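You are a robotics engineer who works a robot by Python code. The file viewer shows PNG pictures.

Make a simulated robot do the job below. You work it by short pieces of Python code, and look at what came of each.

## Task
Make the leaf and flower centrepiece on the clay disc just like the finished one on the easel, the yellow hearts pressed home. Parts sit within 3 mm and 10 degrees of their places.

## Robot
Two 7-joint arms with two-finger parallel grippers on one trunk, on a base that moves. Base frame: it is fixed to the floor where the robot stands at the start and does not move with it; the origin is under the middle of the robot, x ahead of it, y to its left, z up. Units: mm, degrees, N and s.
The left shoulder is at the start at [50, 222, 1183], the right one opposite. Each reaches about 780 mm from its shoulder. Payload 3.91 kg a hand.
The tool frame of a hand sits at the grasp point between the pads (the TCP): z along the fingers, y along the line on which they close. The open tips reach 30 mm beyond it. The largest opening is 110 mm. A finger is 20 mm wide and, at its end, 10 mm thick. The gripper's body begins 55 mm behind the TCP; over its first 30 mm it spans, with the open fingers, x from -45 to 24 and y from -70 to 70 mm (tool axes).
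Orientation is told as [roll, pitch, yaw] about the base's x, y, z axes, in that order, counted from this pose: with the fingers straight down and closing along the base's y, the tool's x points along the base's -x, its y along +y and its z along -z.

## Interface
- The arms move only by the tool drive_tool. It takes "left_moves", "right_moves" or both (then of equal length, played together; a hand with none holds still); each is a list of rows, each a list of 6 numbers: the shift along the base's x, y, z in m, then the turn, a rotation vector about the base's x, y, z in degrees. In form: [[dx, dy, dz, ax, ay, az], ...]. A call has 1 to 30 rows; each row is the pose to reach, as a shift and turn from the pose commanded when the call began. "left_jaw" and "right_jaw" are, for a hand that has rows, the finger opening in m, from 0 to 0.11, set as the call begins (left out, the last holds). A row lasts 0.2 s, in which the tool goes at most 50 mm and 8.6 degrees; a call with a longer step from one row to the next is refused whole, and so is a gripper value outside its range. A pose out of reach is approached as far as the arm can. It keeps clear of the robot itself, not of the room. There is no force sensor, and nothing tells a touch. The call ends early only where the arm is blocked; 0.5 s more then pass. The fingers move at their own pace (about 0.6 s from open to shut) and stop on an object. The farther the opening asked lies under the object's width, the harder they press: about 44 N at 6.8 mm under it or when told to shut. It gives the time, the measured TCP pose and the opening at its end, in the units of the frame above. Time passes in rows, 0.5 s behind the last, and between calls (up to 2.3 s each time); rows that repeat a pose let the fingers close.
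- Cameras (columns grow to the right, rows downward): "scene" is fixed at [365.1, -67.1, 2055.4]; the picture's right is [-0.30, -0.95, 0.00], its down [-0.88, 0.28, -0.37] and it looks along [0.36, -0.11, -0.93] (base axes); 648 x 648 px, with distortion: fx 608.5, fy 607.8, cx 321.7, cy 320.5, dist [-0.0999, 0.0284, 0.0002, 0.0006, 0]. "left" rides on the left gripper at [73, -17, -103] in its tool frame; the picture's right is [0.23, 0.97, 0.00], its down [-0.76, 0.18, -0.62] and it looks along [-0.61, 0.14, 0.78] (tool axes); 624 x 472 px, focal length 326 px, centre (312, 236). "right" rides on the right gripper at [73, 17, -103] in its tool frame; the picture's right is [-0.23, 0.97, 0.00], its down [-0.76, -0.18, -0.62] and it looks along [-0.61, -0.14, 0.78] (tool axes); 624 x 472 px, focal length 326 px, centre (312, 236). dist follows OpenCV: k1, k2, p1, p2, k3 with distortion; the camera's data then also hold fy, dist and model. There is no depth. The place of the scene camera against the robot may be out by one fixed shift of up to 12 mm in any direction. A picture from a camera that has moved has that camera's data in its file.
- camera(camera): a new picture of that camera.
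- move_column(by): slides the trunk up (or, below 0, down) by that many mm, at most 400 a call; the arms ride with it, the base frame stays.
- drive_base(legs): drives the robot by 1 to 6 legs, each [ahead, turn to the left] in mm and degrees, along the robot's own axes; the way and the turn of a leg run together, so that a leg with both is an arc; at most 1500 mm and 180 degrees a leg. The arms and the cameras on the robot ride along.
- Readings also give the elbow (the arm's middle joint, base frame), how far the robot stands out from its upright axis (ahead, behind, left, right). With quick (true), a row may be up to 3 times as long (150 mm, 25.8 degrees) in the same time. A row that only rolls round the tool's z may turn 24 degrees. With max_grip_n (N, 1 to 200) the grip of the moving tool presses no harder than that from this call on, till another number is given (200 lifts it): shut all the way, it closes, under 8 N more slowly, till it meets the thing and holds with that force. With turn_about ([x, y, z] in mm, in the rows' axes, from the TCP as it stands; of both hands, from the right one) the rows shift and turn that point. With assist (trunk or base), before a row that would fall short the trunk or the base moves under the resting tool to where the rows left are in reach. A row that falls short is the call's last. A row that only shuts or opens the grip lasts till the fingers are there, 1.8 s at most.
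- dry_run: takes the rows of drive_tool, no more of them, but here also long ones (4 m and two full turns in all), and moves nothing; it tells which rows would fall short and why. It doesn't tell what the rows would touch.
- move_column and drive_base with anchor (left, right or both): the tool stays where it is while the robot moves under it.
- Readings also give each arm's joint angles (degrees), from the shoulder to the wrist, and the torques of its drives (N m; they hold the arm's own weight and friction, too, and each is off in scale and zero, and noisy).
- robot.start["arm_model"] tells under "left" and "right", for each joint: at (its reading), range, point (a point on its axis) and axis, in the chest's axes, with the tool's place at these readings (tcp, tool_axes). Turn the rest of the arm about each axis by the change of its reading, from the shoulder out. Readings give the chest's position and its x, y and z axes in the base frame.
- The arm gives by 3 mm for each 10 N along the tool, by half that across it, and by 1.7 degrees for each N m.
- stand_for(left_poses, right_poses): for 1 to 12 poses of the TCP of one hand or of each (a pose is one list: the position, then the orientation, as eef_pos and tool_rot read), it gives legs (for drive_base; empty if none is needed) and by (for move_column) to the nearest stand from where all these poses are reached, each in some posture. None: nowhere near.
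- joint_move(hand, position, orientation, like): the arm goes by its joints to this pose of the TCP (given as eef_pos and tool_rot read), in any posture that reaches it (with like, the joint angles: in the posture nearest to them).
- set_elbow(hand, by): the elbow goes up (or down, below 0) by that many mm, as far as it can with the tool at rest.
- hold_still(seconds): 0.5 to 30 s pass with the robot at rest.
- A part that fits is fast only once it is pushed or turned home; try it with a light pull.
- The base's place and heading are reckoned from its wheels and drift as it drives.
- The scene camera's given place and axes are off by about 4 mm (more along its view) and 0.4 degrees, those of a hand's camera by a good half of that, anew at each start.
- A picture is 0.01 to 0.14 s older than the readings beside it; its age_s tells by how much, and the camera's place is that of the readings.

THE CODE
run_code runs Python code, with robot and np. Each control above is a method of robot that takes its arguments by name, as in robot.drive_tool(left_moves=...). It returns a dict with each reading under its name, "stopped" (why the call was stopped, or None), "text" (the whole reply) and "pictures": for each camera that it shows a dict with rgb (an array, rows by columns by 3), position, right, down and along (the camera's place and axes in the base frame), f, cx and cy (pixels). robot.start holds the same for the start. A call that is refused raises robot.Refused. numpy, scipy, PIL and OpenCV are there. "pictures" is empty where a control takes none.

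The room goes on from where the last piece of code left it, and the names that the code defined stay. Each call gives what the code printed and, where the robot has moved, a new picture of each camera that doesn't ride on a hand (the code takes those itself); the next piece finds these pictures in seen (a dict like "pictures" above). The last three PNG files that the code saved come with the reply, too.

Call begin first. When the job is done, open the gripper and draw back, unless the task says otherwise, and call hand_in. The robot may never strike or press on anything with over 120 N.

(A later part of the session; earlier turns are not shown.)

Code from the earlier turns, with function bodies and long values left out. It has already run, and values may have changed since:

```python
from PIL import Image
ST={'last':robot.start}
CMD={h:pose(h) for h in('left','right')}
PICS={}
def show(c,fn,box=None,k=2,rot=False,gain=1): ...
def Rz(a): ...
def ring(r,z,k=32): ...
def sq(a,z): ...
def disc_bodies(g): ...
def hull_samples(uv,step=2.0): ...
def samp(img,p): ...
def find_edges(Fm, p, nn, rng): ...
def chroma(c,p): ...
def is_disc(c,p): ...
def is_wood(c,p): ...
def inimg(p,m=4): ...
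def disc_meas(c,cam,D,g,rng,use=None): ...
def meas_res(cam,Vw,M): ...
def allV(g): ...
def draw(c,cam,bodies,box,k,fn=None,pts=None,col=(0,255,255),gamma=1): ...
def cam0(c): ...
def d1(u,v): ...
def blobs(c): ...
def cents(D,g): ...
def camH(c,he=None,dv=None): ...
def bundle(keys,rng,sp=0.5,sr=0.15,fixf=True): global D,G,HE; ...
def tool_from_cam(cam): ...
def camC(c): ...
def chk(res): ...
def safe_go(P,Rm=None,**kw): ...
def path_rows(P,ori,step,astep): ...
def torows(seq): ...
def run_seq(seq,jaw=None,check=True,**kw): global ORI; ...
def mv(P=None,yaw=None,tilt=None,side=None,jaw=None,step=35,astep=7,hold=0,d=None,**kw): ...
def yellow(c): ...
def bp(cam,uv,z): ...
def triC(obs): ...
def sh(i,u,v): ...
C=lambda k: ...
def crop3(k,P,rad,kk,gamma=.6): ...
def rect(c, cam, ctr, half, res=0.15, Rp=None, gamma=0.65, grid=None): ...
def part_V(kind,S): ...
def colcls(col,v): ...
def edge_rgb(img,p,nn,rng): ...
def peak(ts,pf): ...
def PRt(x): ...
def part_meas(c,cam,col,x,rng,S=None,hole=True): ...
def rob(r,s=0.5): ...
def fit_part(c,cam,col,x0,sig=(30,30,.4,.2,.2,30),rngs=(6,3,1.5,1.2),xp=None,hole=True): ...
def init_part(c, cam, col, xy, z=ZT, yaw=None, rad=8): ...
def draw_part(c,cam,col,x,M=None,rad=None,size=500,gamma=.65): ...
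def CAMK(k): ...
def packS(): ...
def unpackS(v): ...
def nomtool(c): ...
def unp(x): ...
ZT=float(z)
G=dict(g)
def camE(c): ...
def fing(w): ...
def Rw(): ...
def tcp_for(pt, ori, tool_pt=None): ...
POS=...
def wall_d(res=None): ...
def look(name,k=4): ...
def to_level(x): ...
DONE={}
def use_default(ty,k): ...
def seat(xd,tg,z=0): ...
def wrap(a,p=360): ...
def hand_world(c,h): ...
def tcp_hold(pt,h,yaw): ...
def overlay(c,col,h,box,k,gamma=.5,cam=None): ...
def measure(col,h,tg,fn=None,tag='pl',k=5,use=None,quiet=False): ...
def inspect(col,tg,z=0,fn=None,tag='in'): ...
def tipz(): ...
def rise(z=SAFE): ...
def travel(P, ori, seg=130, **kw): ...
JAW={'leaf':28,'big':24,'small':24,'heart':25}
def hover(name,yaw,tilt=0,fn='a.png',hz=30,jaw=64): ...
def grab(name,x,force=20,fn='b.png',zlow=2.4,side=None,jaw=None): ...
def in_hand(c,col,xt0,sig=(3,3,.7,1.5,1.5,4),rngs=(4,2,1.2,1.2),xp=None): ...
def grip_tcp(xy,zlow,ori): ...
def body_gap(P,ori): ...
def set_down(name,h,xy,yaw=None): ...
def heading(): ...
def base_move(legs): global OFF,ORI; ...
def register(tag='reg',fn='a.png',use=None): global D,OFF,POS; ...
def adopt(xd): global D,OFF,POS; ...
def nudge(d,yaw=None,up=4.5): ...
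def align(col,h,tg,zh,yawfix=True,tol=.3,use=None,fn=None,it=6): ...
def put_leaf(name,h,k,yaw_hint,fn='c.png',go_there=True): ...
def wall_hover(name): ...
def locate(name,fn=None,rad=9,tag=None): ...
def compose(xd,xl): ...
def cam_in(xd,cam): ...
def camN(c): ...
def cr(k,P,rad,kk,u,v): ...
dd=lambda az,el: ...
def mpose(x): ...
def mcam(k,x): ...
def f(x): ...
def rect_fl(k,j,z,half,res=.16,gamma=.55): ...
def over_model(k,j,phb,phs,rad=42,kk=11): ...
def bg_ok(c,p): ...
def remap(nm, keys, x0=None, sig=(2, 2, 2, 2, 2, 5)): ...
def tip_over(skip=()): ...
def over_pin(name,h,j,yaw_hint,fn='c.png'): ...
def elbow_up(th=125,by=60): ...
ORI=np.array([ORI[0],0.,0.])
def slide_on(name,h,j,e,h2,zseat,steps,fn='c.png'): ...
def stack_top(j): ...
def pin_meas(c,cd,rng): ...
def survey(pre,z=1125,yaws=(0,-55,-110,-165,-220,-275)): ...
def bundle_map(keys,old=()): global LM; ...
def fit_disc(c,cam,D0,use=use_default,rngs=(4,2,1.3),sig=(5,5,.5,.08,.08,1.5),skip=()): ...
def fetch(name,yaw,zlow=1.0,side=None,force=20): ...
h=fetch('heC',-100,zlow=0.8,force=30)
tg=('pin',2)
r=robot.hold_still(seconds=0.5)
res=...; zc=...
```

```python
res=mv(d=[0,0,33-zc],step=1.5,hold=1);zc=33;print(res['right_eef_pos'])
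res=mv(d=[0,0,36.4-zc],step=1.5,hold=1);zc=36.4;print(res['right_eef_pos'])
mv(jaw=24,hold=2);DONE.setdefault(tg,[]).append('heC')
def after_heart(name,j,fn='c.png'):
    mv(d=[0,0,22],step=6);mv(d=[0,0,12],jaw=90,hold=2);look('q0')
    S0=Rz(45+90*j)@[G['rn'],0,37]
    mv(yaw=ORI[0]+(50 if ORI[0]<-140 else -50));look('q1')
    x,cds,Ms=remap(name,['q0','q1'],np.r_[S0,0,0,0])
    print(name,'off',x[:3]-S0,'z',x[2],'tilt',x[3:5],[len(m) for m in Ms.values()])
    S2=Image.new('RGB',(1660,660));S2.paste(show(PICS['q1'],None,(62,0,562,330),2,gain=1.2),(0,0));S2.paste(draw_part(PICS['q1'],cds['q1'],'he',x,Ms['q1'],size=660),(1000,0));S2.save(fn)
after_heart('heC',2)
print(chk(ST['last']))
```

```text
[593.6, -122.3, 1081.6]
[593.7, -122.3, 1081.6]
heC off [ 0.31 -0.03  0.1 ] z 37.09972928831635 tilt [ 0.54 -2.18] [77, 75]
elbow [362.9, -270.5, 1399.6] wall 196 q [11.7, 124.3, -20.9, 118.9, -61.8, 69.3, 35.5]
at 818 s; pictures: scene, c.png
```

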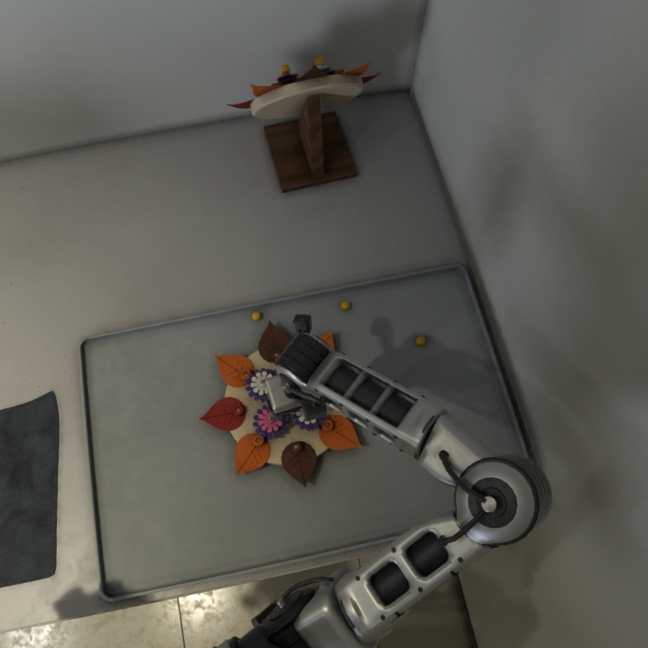

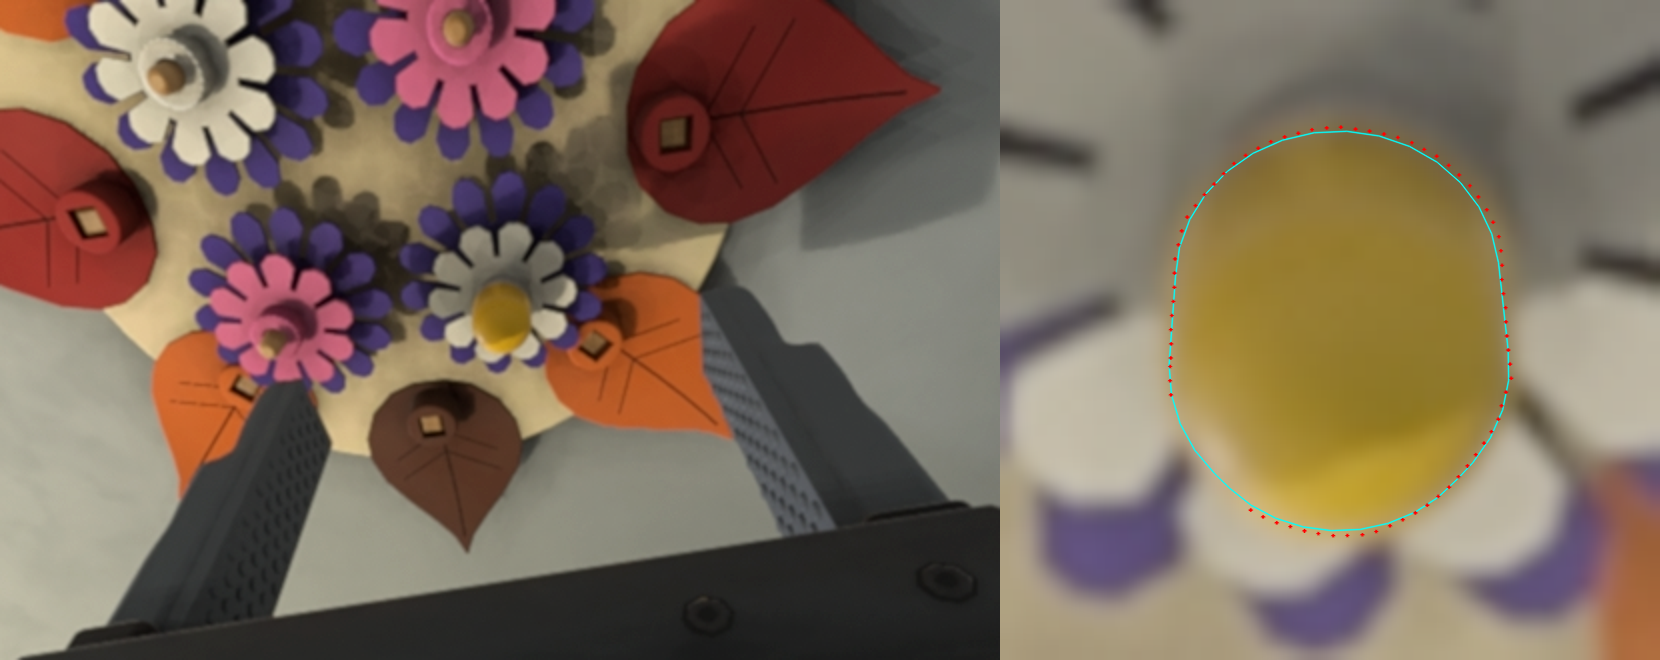

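```python
h=fetch('heD',-110,zlow=0.8,force=30);print(h,chk(ST['last']))
```

```text
raised elbow [404.9, -266.2, 1379.9] wall 205 q [-4.3, 121.0, -34.4, 67.7, -44.2, 72.3, -86.8]
elbow [413.0, -273.3, 1357.2] wall 198 q [-7.9, 117.1, -34.9, 69.1, -45.1, 65.8, -86.2]
heD at [ 665.23 -358.65  996.86    0.04   -0.      0.  ] (82, 0) mad 0.22
pre [ -0.75  -0.07 -29.65   0.01   0.01 110.  ] (98, 0) 0.27 vs plan [-0.75 -0.07  0.02  0.01  0.01  0.  ]
w 14.9 held [ -0.23   0.14 -29.65   0.01   0.02 110.  ] (76, 0) 0.30
lifted, change [-0.12 -0.03  0.2   0.02  0.2   0.  ] (72, 0) w 14.9
[ -0.23   0.14 -29.65   0.01   0.02 110.  ] elbow [402.8, -264.2, 1380.8] wall 206 q [-4.1, 121.2, -34.4, 67.2, -44.1, 72.9, -87.1]
at 832 s; pictures: scene, a.png, b.png
```

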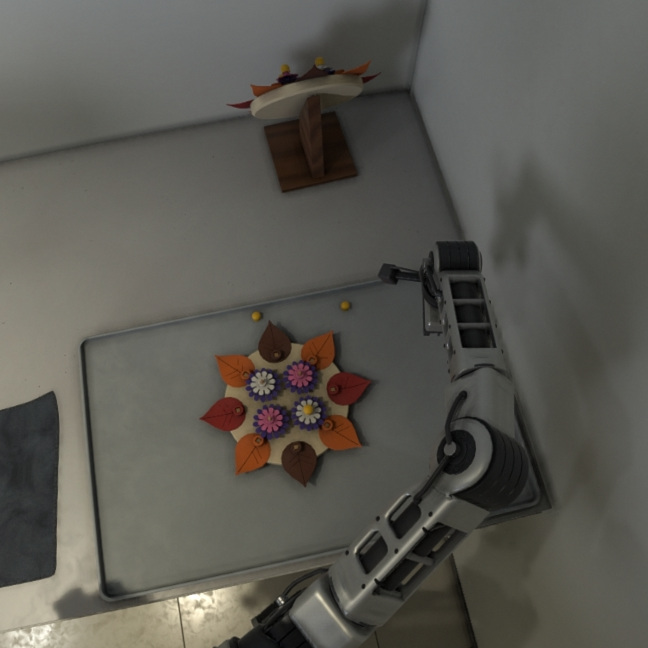

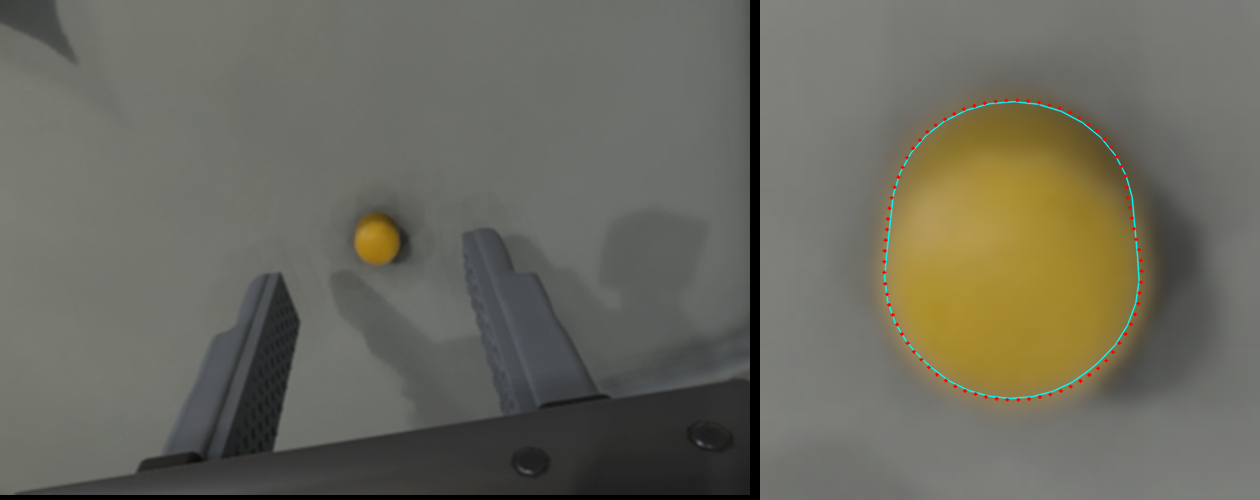

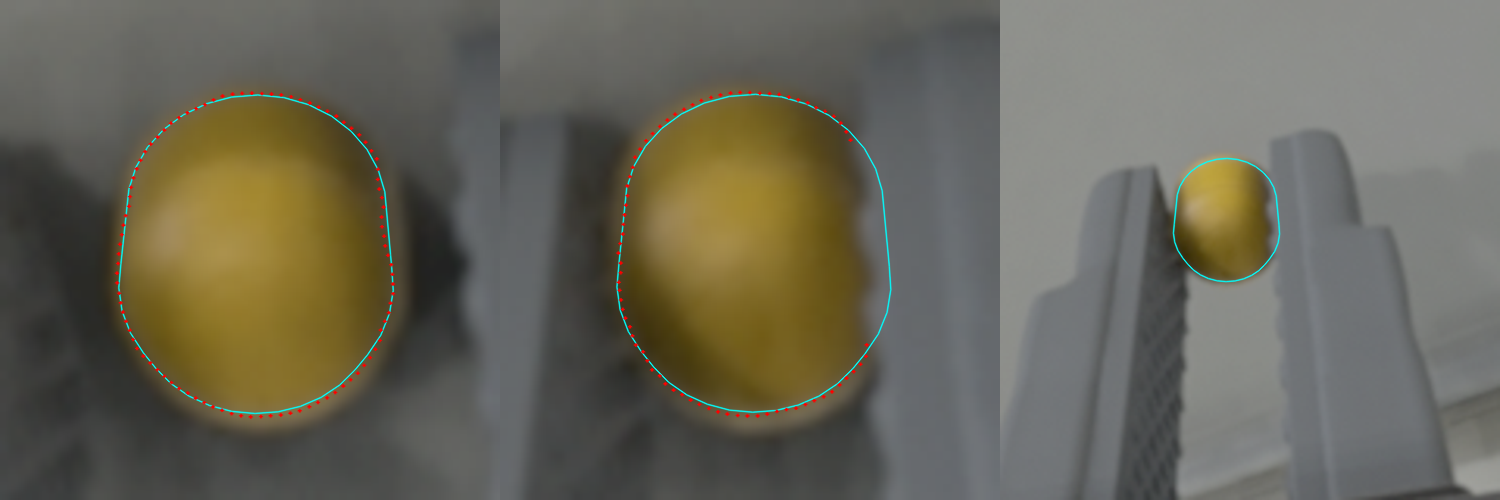

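```python
e,h2,xd=over_pin('heD',h,3,-55);tg=('pin',3);print(e,h2-h)
```

```text
elbow [417.7, -228.7, 1414.0] wall 244 q [-10.5, 129.5, -12.1, 104.4, -53.6, 61.3, -99.2]
disc [ 627.94  -92.46 1015.12   -5.01] n 1017 11 mad 0.17 sd [0.03 0.04 0.09] | slip [-0.33 -0.   -0.02  0.    0.02 -0.  ] (72, 0) | err [  0.76   1.18 -51.31] yaw -105.16
disc [ 627.91  -93.17 1015.39   -5.08] n 1050 11 mad 0.17 sd [0.03 0.04 0.09] | slip [-0.36  0.05 -0.02 -0.    0.01 -0.  ] (74, 0) | err [ -0.1   -0.77 -46.08] yaw -105.15
disc [ 627.88  -92.99 1015.55   -5.1 ] n 1057 11 mad 0.18 sd [0.03 0.04 0.09] | slip [-0.41  0.06  0.04 -0.    0.02 -0.  ] (72, 0) | err [  0.01  -0.09 -45.72] yaw -105.16
[  0.01  -0.09 -45.72] [-0.41  0.06  0.04 -0.    0.02 -0.  ]
at 838 s; pictures: scene, c.png
```

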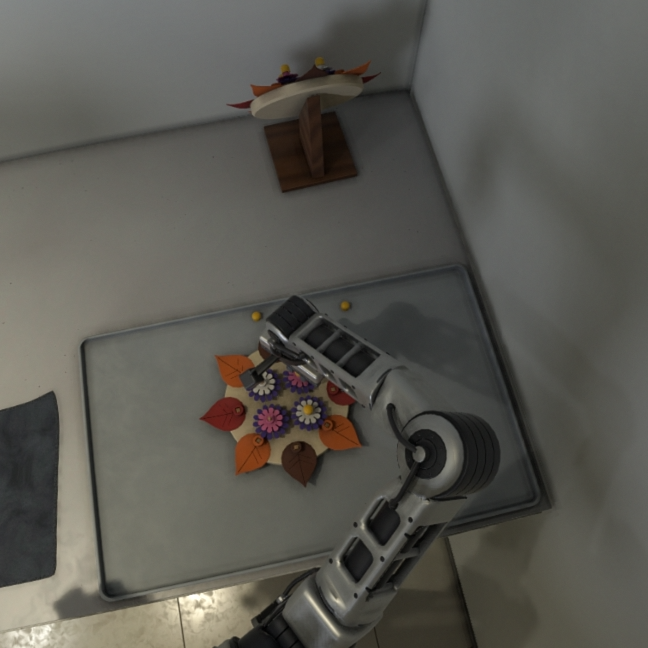

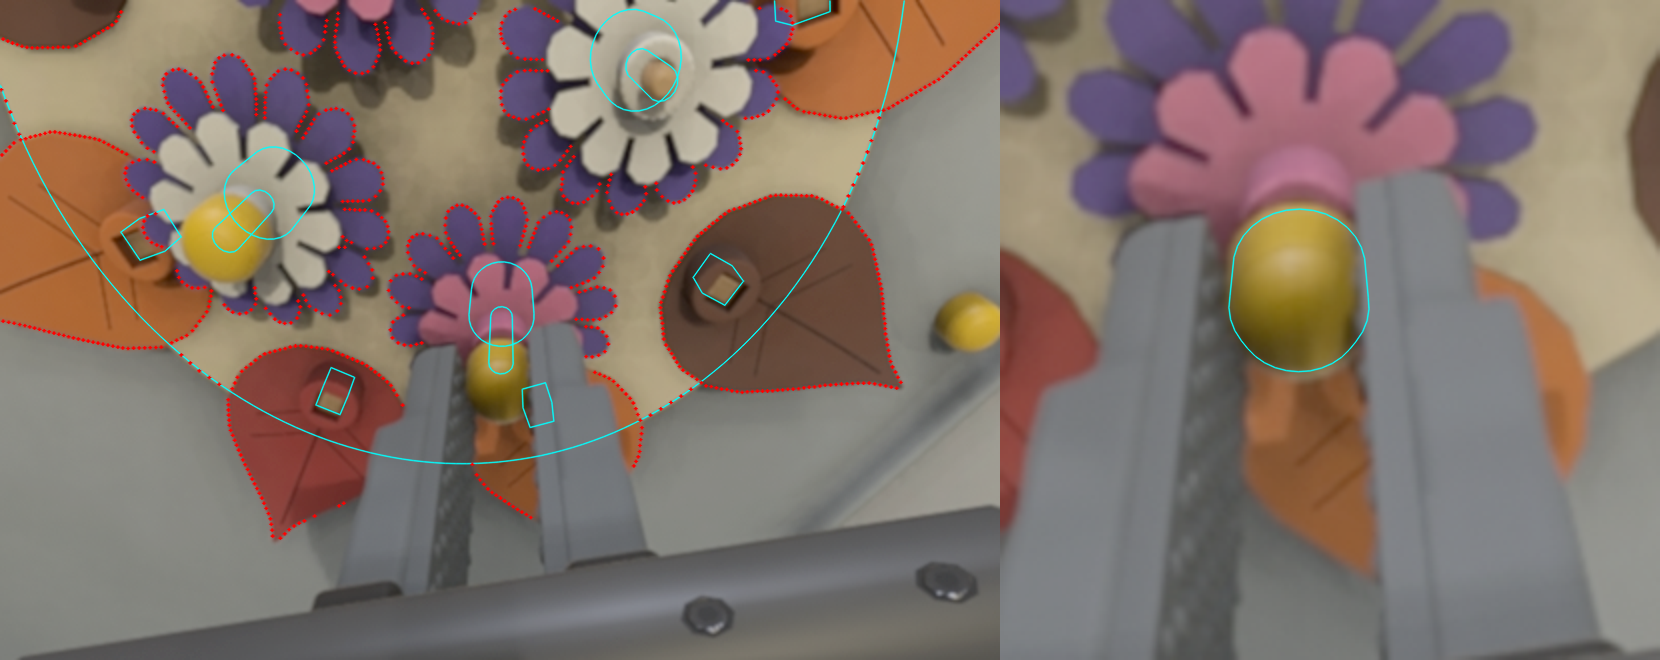

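```python
def heart_on(h,tg,e,h2):
    global zc
    zc=-e[2]
    for z in (42,40,38.5,37,35.5,33.5,31.5):
        res=mv(d=[0,0,z-zc],step=1.,hold=1);zc=z
        e,ey,h3,xd=measure('he',h,tg,fn='c.png',quiet=True)
        print('cmd',z,'meas %.2f'%-e[2],'xy',e[:2],'slip',(h3-h2)[:3],'tcp',res['right_eef_pos'],'cmdz %.2f'%CMD['right'][0][2])
        if z>=37 and -e[2]>z+1.8: raise RuntimeError('not sliding on')
        if abs((h3-h2)[2])>1.2: raise RuntimeError('slip')
    z0=res['right_eef_pos'][2]
    for z in (z0,z0+1.2,z0+2.2):
        res=mv(d=[0,0,z-CMD['right'][0][2]],step=1.5,hold=2)
        e,ey,h3,xd=measure('he',h,tg,fn='c.png',quiet=True)
        print('pull: meas %.2f'%-e[2],'slip',(h3-h2)[:3],'tcp',res['right_eef_pos'],'cmdz %.2f'%CMD['right'][0][2])
    return z0
z0=heart_on(h,tg,e,h2)
```

```text
cmd 42 meas 41.97 xy [ 0.12 -0.02] slip [-0.09  0.05  0.11] tcp [657.0, -128.8, 1087.4] cmdz 1087.52
cmd 40 meas 40.60 xy [-0.09 -0.08] slip [-0.06  0.06  0.18] tcp [657.9, -127.9, 1087.0] cmdz 1085.52
cmd 38.5 meas 39.06 xy [-0.17 -0.02] slip [0.09 0.01 0.22] tcp [658.9, -128.0, 1085.3] cmdz 1084.02
cmd 37 meas 37.56 xy [-0.15 -0.07] slip [ 0.11 -0.01  0.29] tcp [656.8, -127.7, 1083.0] cmdz 1082.52
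cmd 35.5 meas 36.65 xy [-0.24 -0.07] slip [0.1  0.05 0.34] tcp [657.1, -127.6, 1081.6] cmdz 1081.02
cmd 33.5 meas 36.50 xy [-0.29 -0.14] slip [0.1  0.02 0.33] tcp [657.1, -127.5, 1081.4] cmdz 1079.02
cmd 31.5 meas 36.42 xy [-0.26 -0.15] slip [ 0.12 -0.01  0.33] tcp [657.0, -127.5, 1081.4] cmdz 1077.02
pull: meas 36.98 slip [0.13 0.02 0.31] tcp [656.9, -127.7, 1081.9] cmdz 1081.40
pull: meas 37.01 slip [0.1  0.01 0.34] tcp [656.9, -127.8, 1081.9] cmdz 1082.60
pull: meas 37.03 slip [0.14 0.   0.27] tcp [656.9, -127.8, 1081.9] cmdz 1083.60
at 846 s; pictures: scene, c.png
```

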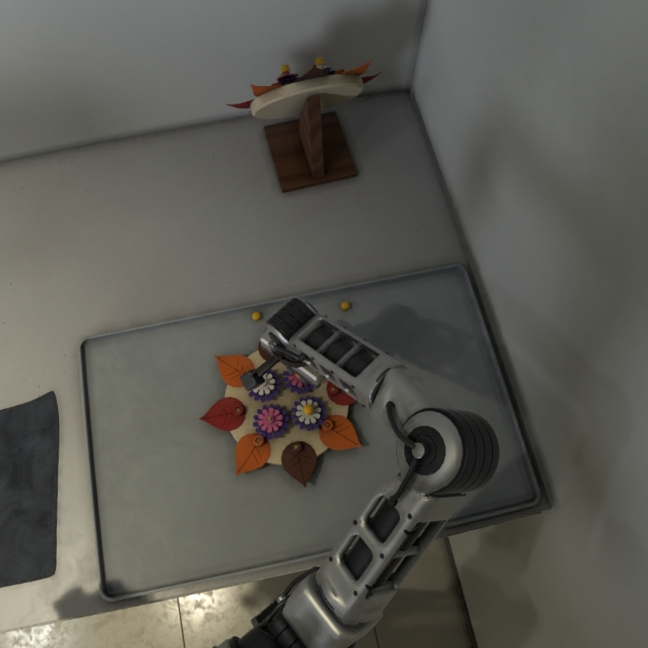

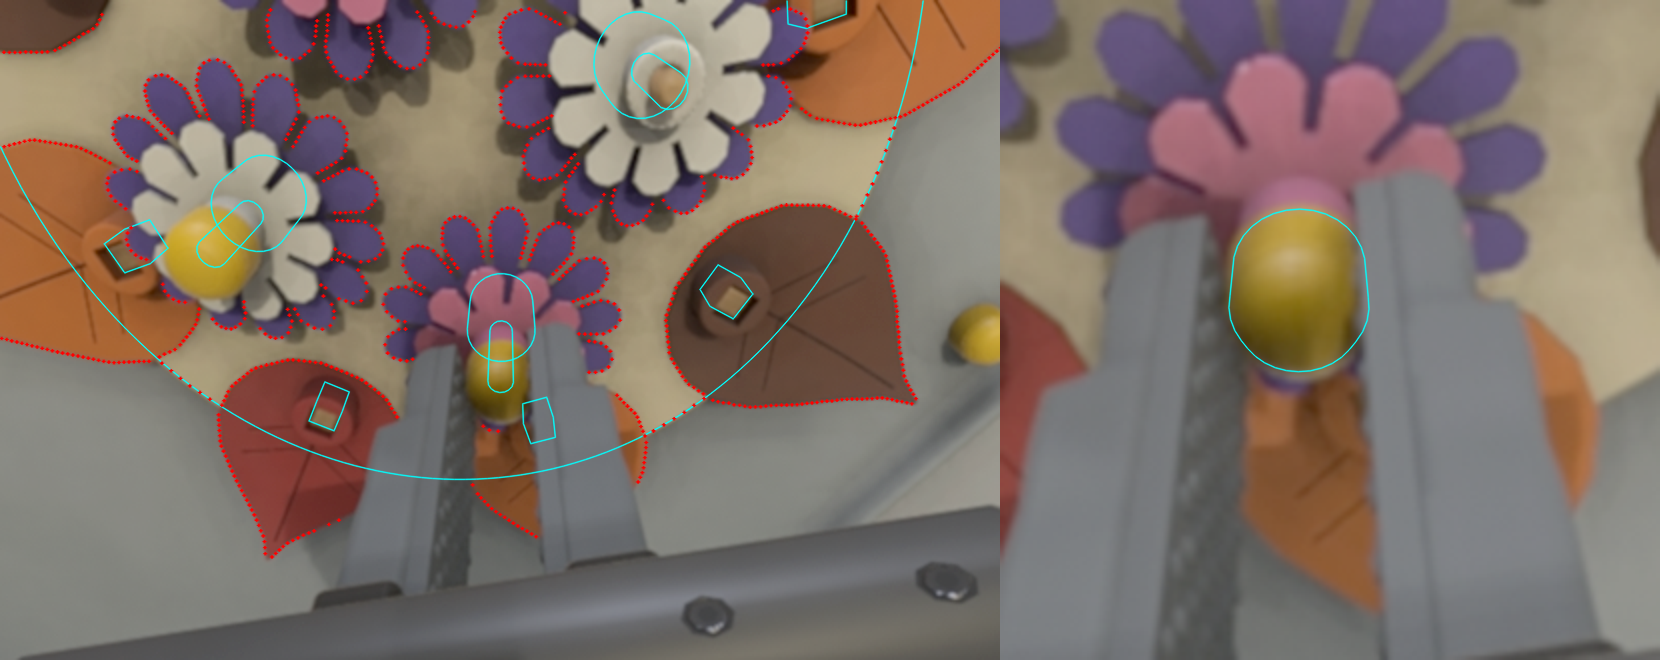

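```python
def heart_off(name,j,z0):
    mv(d=[0,0,z0-3-CMD['right'][0][2]],step=1.5,hold=1)
    res=mv(d=[0,0,3.2],step=1.6,hold=1);print(res['right_eef_pos'])
    mv(jaw=24,hold=2);DONE.setdefault(('pin',j),[]).append(name)
    after_heart(name,j)
heart_off('heD',3,z0)
h=fetch('heB',-110,zlow=0.8,force=30);print(h,chk(ST['last']))
```

```text
[656.9, -127.8, 1081.9]
heD off [-0.1   0.38  0.51] z 37.50954301530495 tilt [2.12 0.41] [84, 83]
elbow [500.4, -208.1, 1339.0] wall 273 q [-46.4, 123.8, 4.5, 55.9, -42.0, 69.9, -75.3]
heB at [ 772.03 -249.74  996.77    0.03    0.01    0.  ] (82, 0) mad 0.17
pre [ -0.73   0.1  -29.7    0.01   0.01 110.  ] (87, 0) 0.19 vs plan [-0.73  0.1   0.01  0.01  0.01  0.  ]
w 14.5 held [ -0.25   0.13 -29.7    0.01   0.02 110.  ] (76, 0) 0.31
lifted, change [-0.14 -0.02  0.22  0.09  0.19  0.  ] (70, 0) w 14.5
[ -0.25   0.13 -29.7    0.01   0.02 110.  ] elbow [490.3, -209.1, 1359.3] wall 271 q [-40.3, 125.7, 3.6, 53.6, -42.5, 77.1, -75.9]
at 864 s; pictures: scene, c.png, a.png, b.png
```

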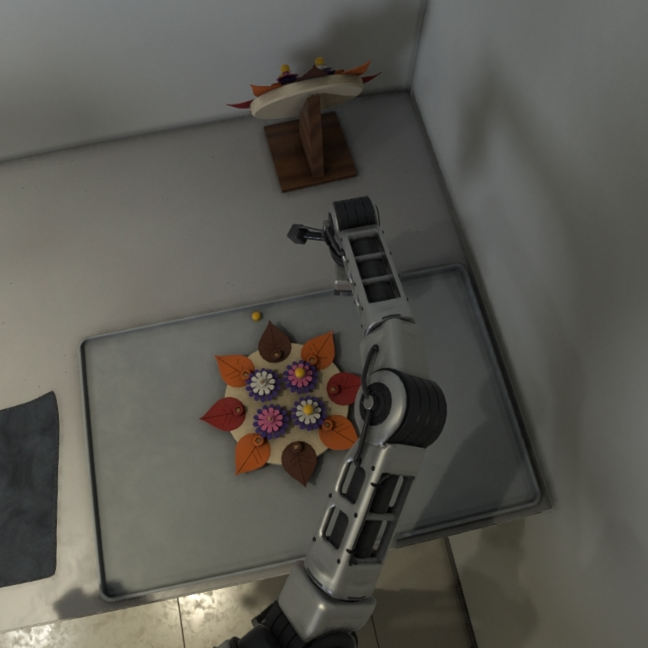

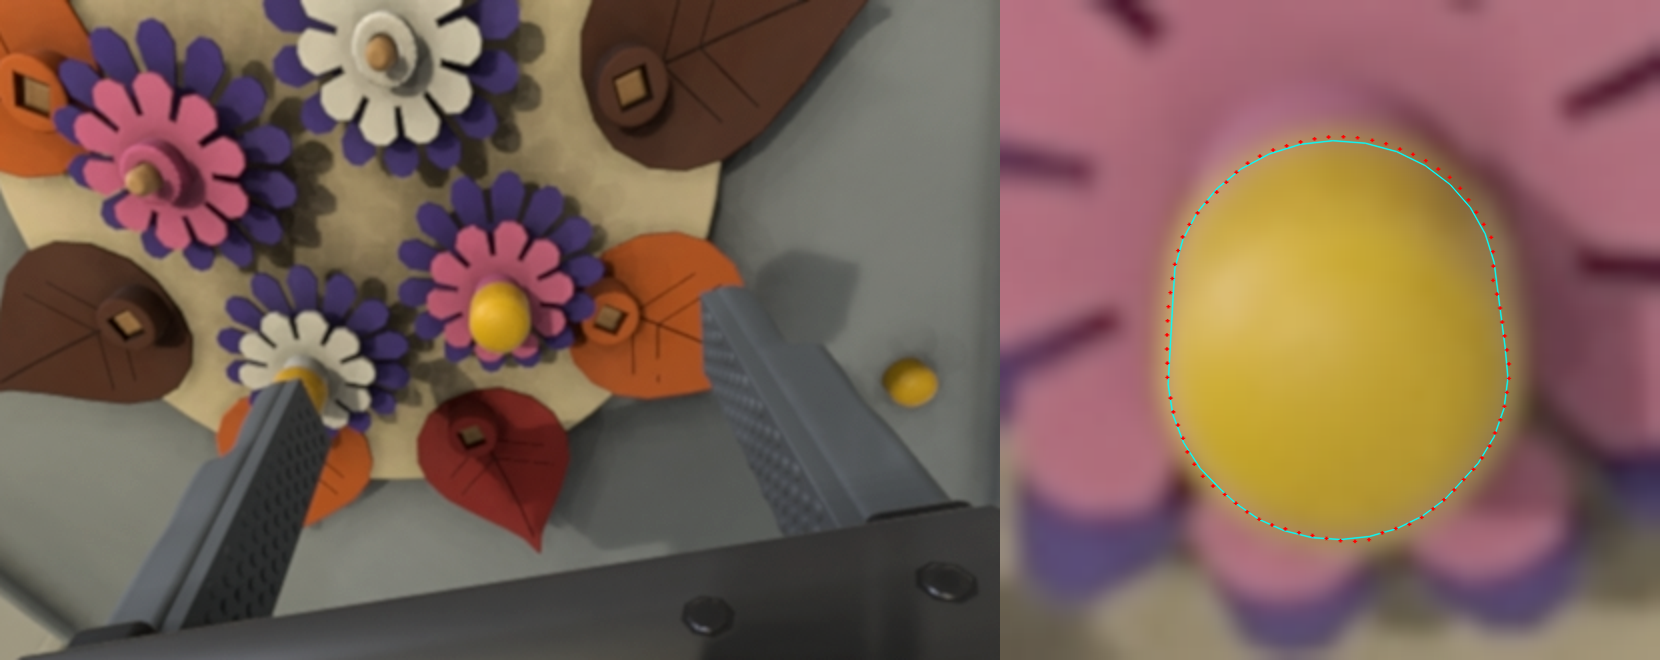

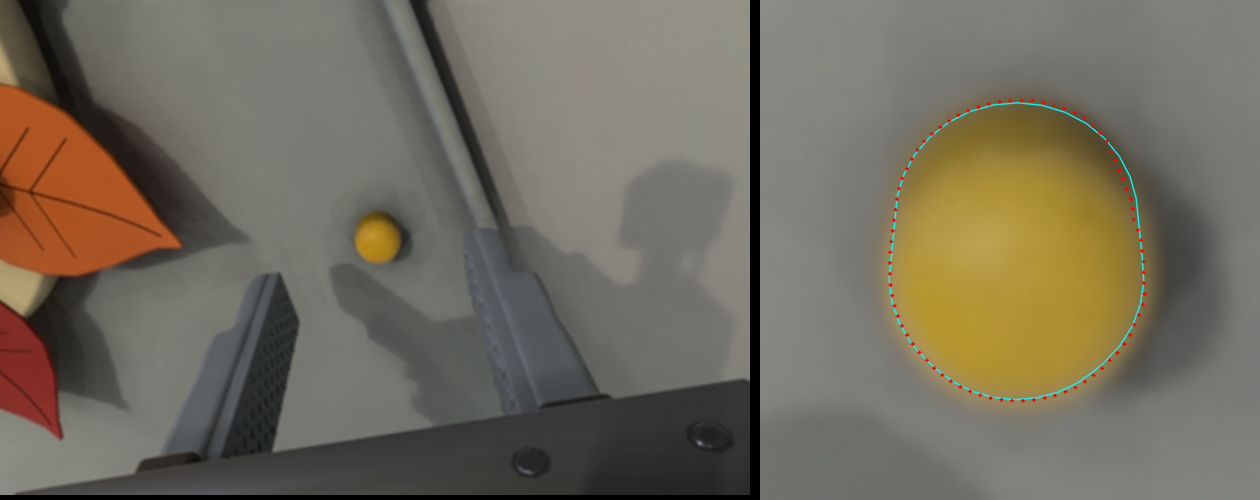

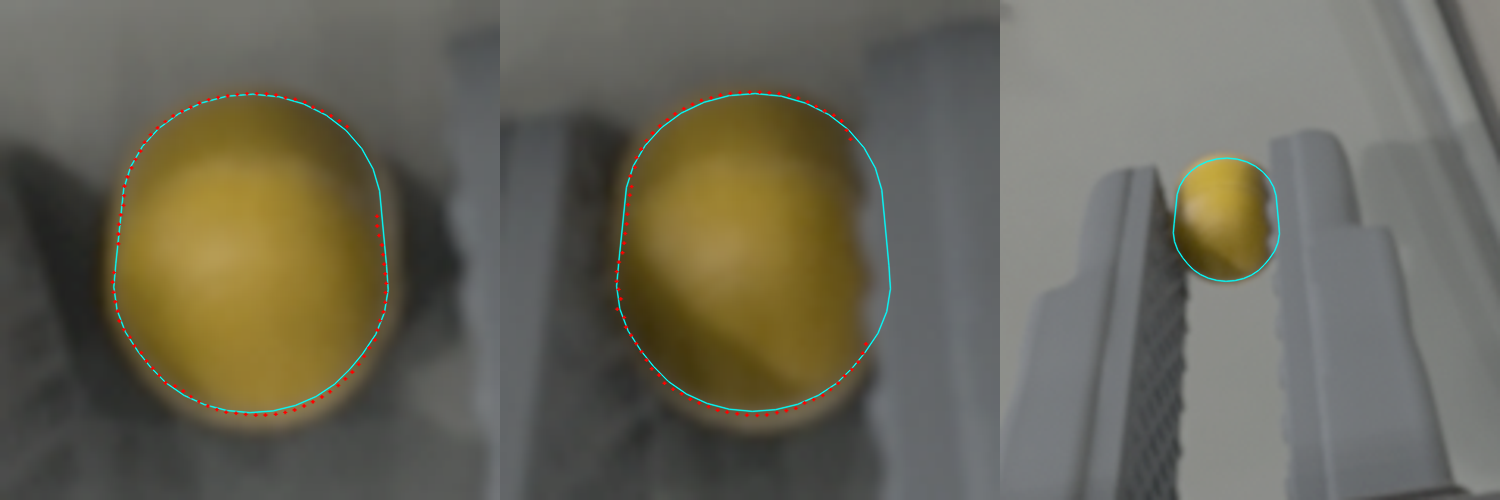

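```python
e,h2,xd=over_pin('heB',h,0,-40);tg=('pin',0);print(e,h2-h)
```

```text
elbow [446.1, -221.7, 1395.6] wall 254 q [-21.3, 126.9, 6.4, 105.7, -59.7, 65.7, -99.9]
disc [ 627.42  -92.6  1015.58   -5.09] n 1032 11 mad 0.18 sd [0.03 0.05 0.09] | slip [-0.36  0.23  0.46  0.04  0.05 -0.  ] (77, 0) | err [  0.25   1.03 -50.81] yaw -29.92
disc [ 627.48  -92.95 1015.52   -5.02] n 1040 11 mad 0.19 sd [0.03 0.05 0.09] | slip [-0.38  0.22  0.44  0.03  0.05 -0.  ] (77, 0) | err [ -0.27  -0.13 -46.28] yaw -29.89
disc [ 627.94  -93.27 1015.54   -5.03] n 1038 11 mad 0.18 sd [0.03 0.05 0.09] | slip [-0.34  0.2   0.38  0.04  0.05 -0.  ] (75, 0) | err [  0.66  -0.34 -46.16] yaw -29.89
disc [ 628.09  -93.3  1015.24   -5.03] n 1034 11 mad 0.18 sd [0.03 0.05 0.09] | slip [-0.33  0.2   0.38  0.03  0.05 -0.  ] (77, 0) | err [  0.39  -0.13 -46.61] yaw -29.90
[  0.39  -0.13 -46.61] [-0.33  0.2   0.38  0.03  0.05 -0.  ]
at 872 s; pictures: scene, c.png
```

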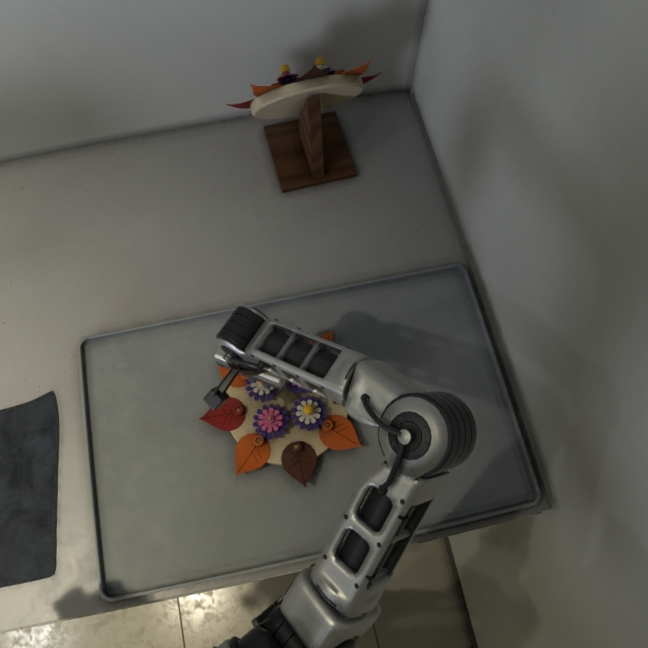

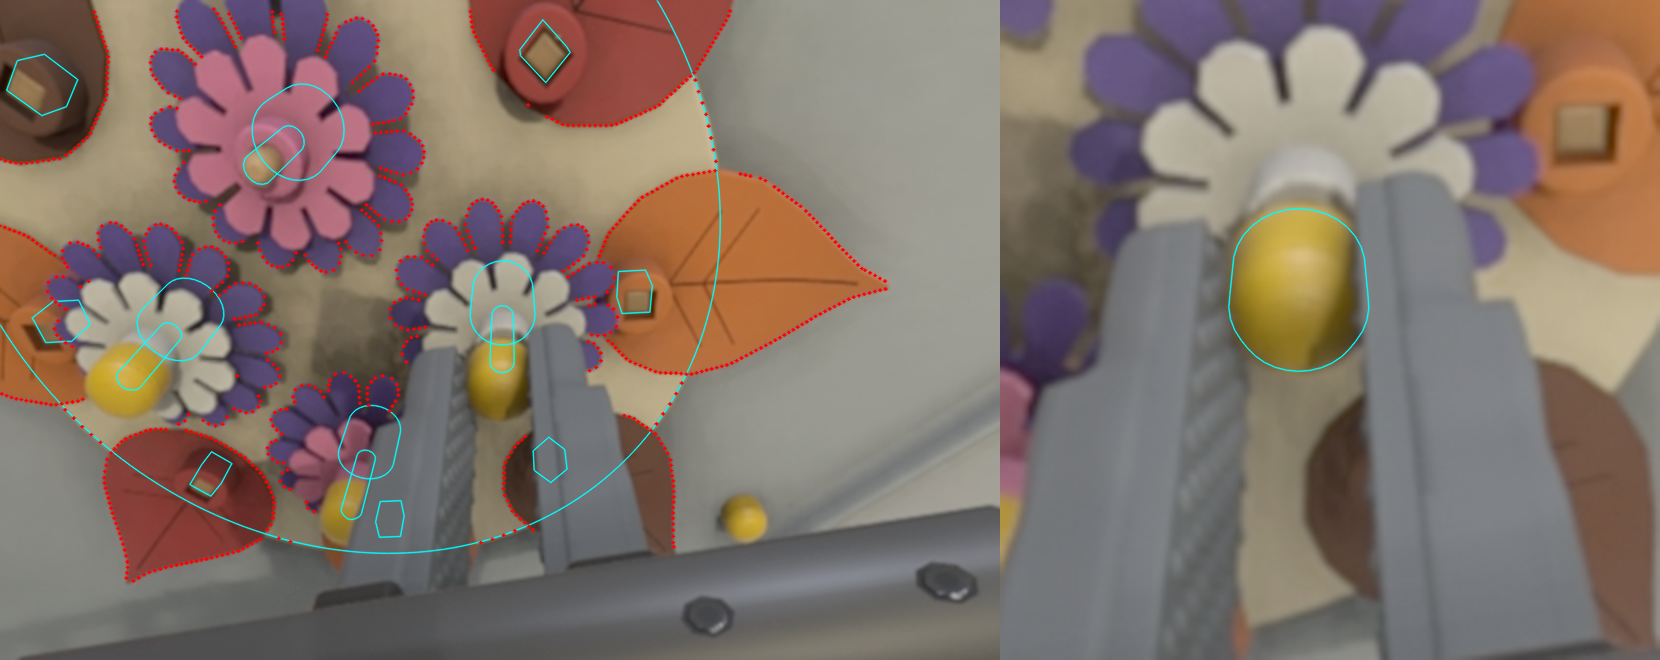

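```python
z0=heart_on(h,tg,e,h2)
```

```text
cmd 42 meas 42.28 xy [ 0.11 -0.05] slip [-0.02  0.04  0.04] tcp [663.2, -63.8, 1088.0] cmdz 1087.17
cmd 40 meas 39.70 xy [ 0.18 -0.02] slip [ 0.09 -0.01  0.03] tcp [663.8, -63.3, 1085.3] cmdz 1085.17
cmd 38.5 meas 38.55 xy [ 0.06 -0.03] slip [ 0.16 -0.01  0.02] tcp [662.9, -63.4, 1083.1] cmdz 1083.67
cmd 37 meas 37.04 xy [ 0.08 -0.09] slip [ 0.11 -0.03  0.07] tcp [663.0, -64.0, 1083.1] cmdz 1082.17
cmd 35.5 meas 36.64 xy [ 0.14 -0.12] slip [0.16 0.   0.02] tcp [662.9, -64.0, 1082.7] cmdz 1080.67
cmd 33.5 meas 36.50 xy [ 0.11 -0.12] slip [ 0.15 -0.01  0.02] tcp [662.9, -63.9, 1082.6] cmdz 1078.67
cmd 31.5 meas 36.44 xy [ 0.09 -0.09] slip [ 0.16 -0.02 -0.01] tcp [662.9, -63.9, 1082.6] cmdz 1076.67
pull: meas 37.08 slip [ 0.13 -0.01  0.04] tcp [663.0, -64.3, 1083.1] cmdz 1082.60
pull: meas 37.11 slip [ 0.14 -0.01  0.01] tcp [663.1, -64.3, 1083.1] cmdz 1083.80
pull: meas 37.15 slip [ 0.13 -0.02  0.01] tcp [663.1, -64.3, 1083.1] cmdz 1084.80
at 880 s; pictures: scene, c.png
```

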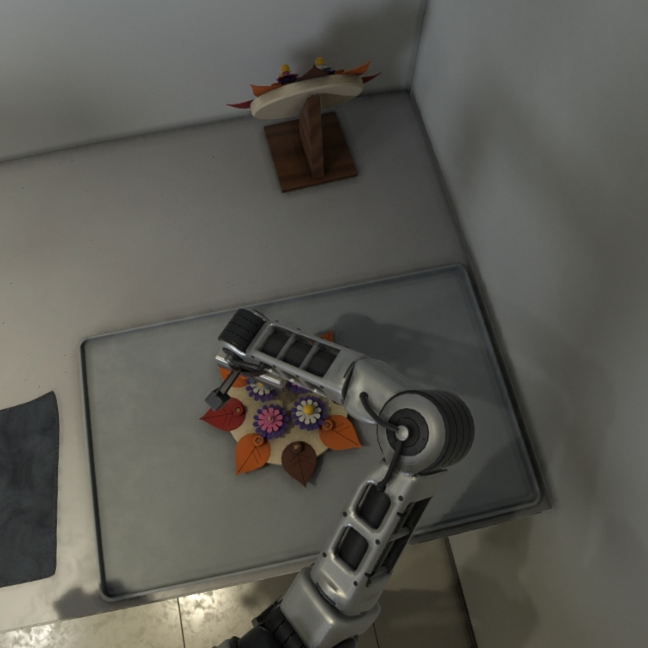

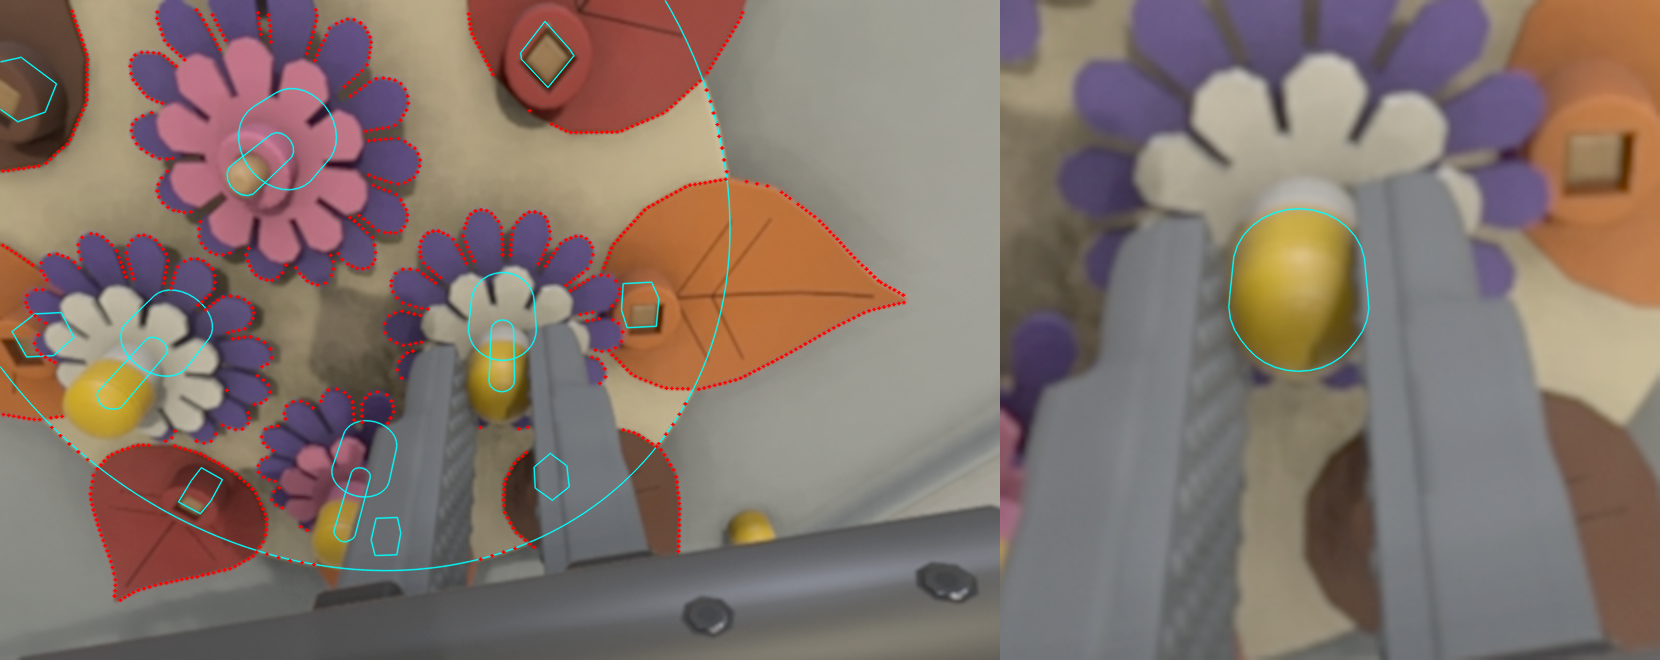

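```python
heart_off('heB',0,z0)
x=hover('heA',-168,hz=45,jaw=54);print(x,JAW)
c=PICS['loc'];show(c,'a.png',None,2,gain=1.2)
```

```text
[663.0, -64.5, 1083.1]
heB off [-0.12  0.08  0.33] z 37.32598774977674 tilt [1.38 0.62] [83, 83]
elbow [532.2, -140.9, 1352.8] wall 343 q [-53.3, 138.2, 15.7, 62.4, -40.4, 67.5, 1.6]
heA at [802.56 -87.   996.74   0.01  -0.02   0.  ] (63, 0) mad 0.19
[802.56 -87.   996.74   0.01  -0.02   0.  ] {'leaf': 28, 'big': 22, 'small': 22, 'heart': 24}
at 891 s; pictures: scene, c.png, a.png
```

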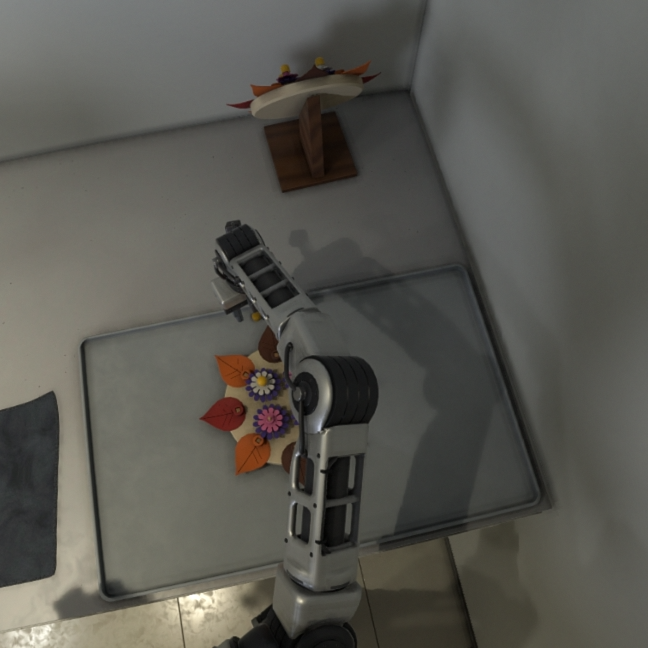

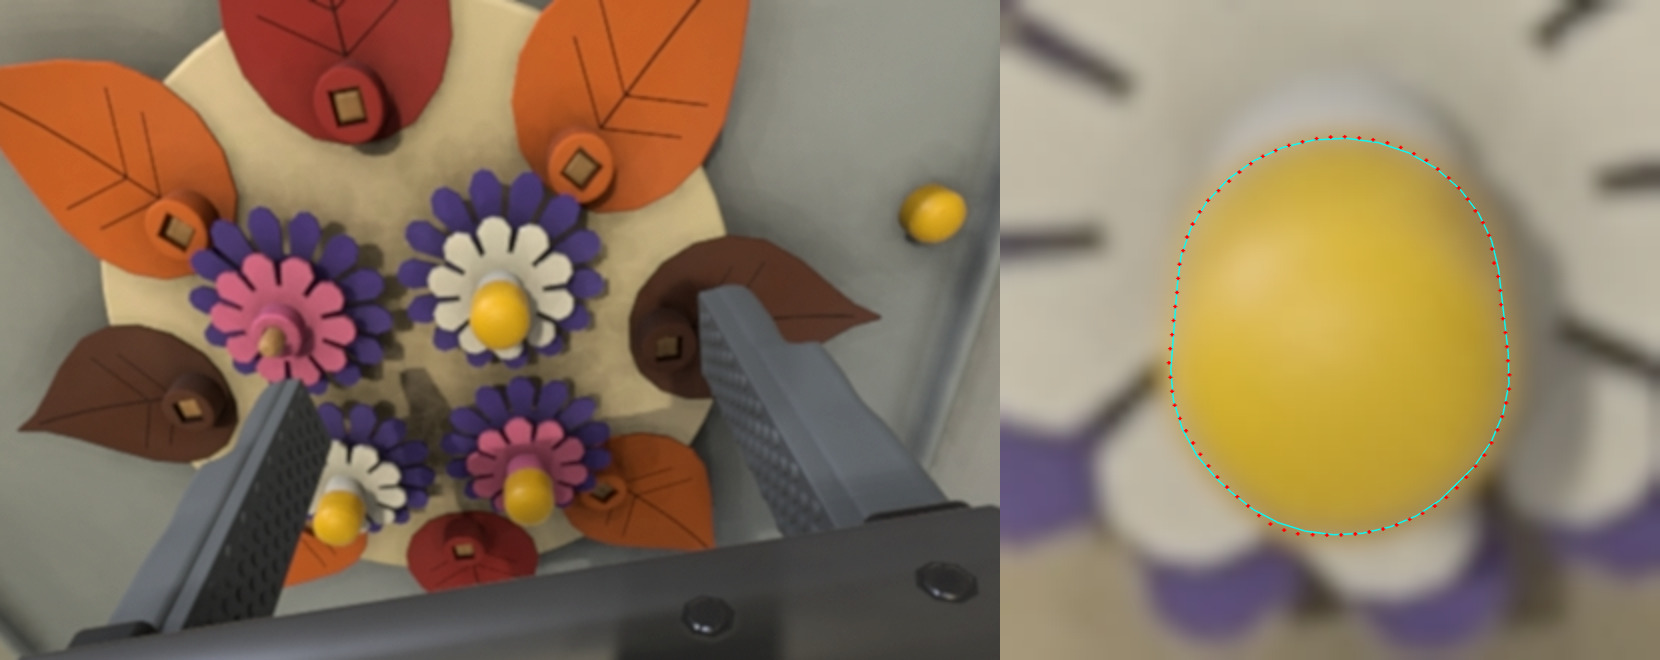

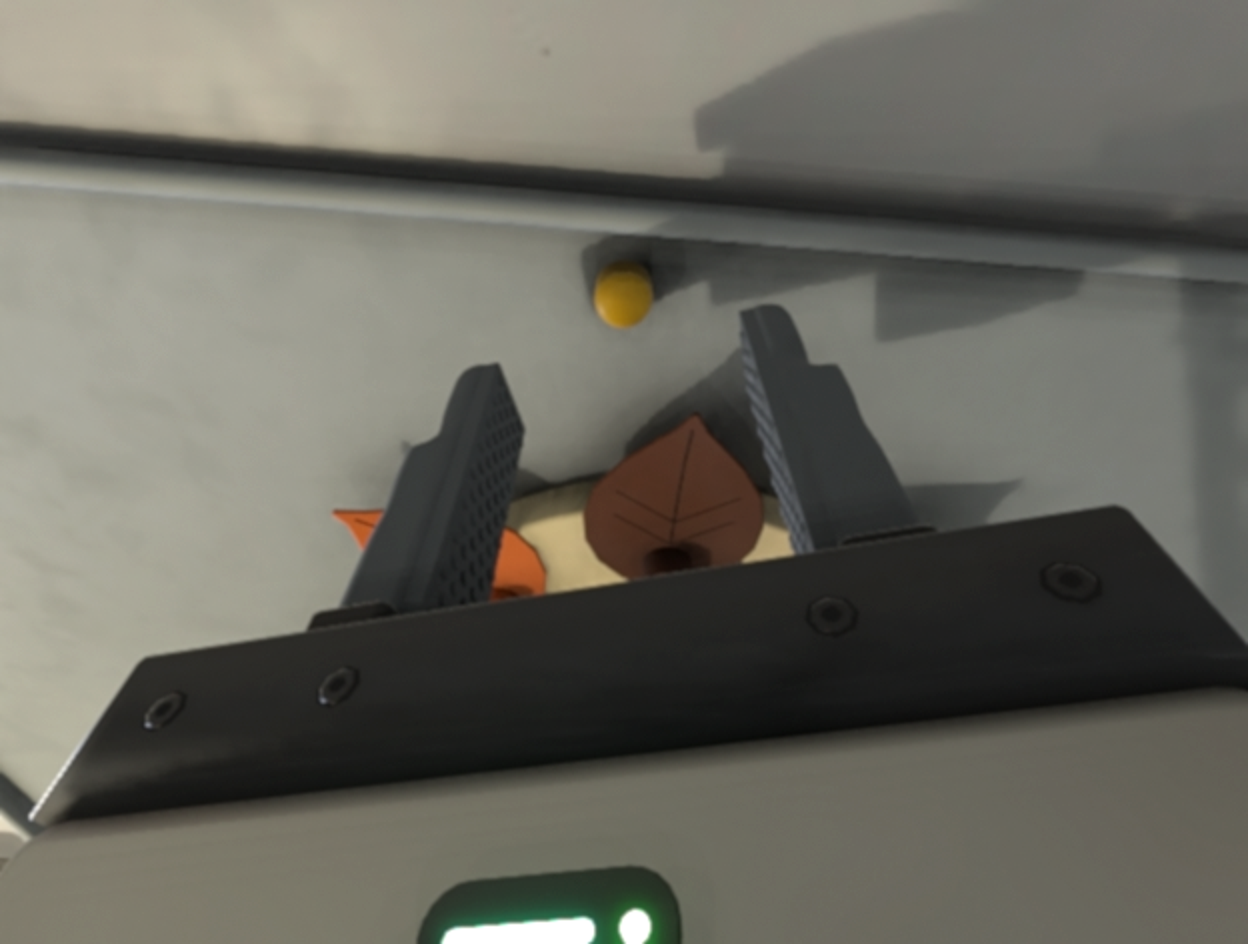

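```python
pc,Rc_,f_=camE(c)[:3]
def unp(u,v,z):
    d=Rc_@np.array([(u-312)/f_,(v-236)/f_,1]);return pc+d*(z-pc[2])/d[2]
print('heart check',unp(312,146,ZT+8))
for hz_ in (0,6,12,18):
    pts=[unp(u,v,ZT+hz_) for u,v in ((100,98),(312,116),(550,135))]
    print(hz_,[ (Rz(-ORI[0])@(p-x[:3]))[:2].round(1) for p in pts])
print('leaf tip',(Rz(-ORI[0])@(unp(348,208,1025)-x[:3])).round(1))
```

```text
heart check [ 804.43  -87.58 1004.59]
0 [array([ -49.3, -102.5]), array([-15.,   4.]), array([ 25.4, 131.4])]
6 [array([-50.1, -98.4]), array([-16.9,   4.5]), array([ 22.1, 127.6])]
12 [array([-50.9, -94.3]), array([-18.8,   5. ]), array([ 18.8, 123.8])]
18 [array([-51.6, -90.3]), array([-20.7,   5.5]), array([ 15.6, 120. ])]
leaf tip [29.2 14.2 28.3]
at 891 s; pictures: none, as the robot has not moved
```

```python
POS['heA']=(x[0],x[1],0)
mv(d=[0,0,10],step=10)
mv(grip_tcp(np.array(x[:2]),ZT+50,[-185,0,0]),-185,jaw=40)
mv(d=[0,0,-10],step=10)
x,inf,im=locate('heA');c=PICS['loc'];pc,Rc_,f_=camE(c)[:3]
print(x,inf['n'],inf['mad']);show(c,'a.png',None,2,gain=1.2);print(chk(ST['last']))
```

```text
heA at [802.37 -86.87 996.65  -0.01  -0.02   0.  ] (62, 0) mad 0.25
[802.37 -86.87 996.65  -0.01  -0.02   0.  ] (62, 0) 0.25094343374266265
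elbow [537.8, -132.2, 1356.7] wall 353 q [-53.7, 139.9, 13.0, 61.6, -37.0, 66.2, 17.0]
at 893 s; pictures: scene, a.png
```

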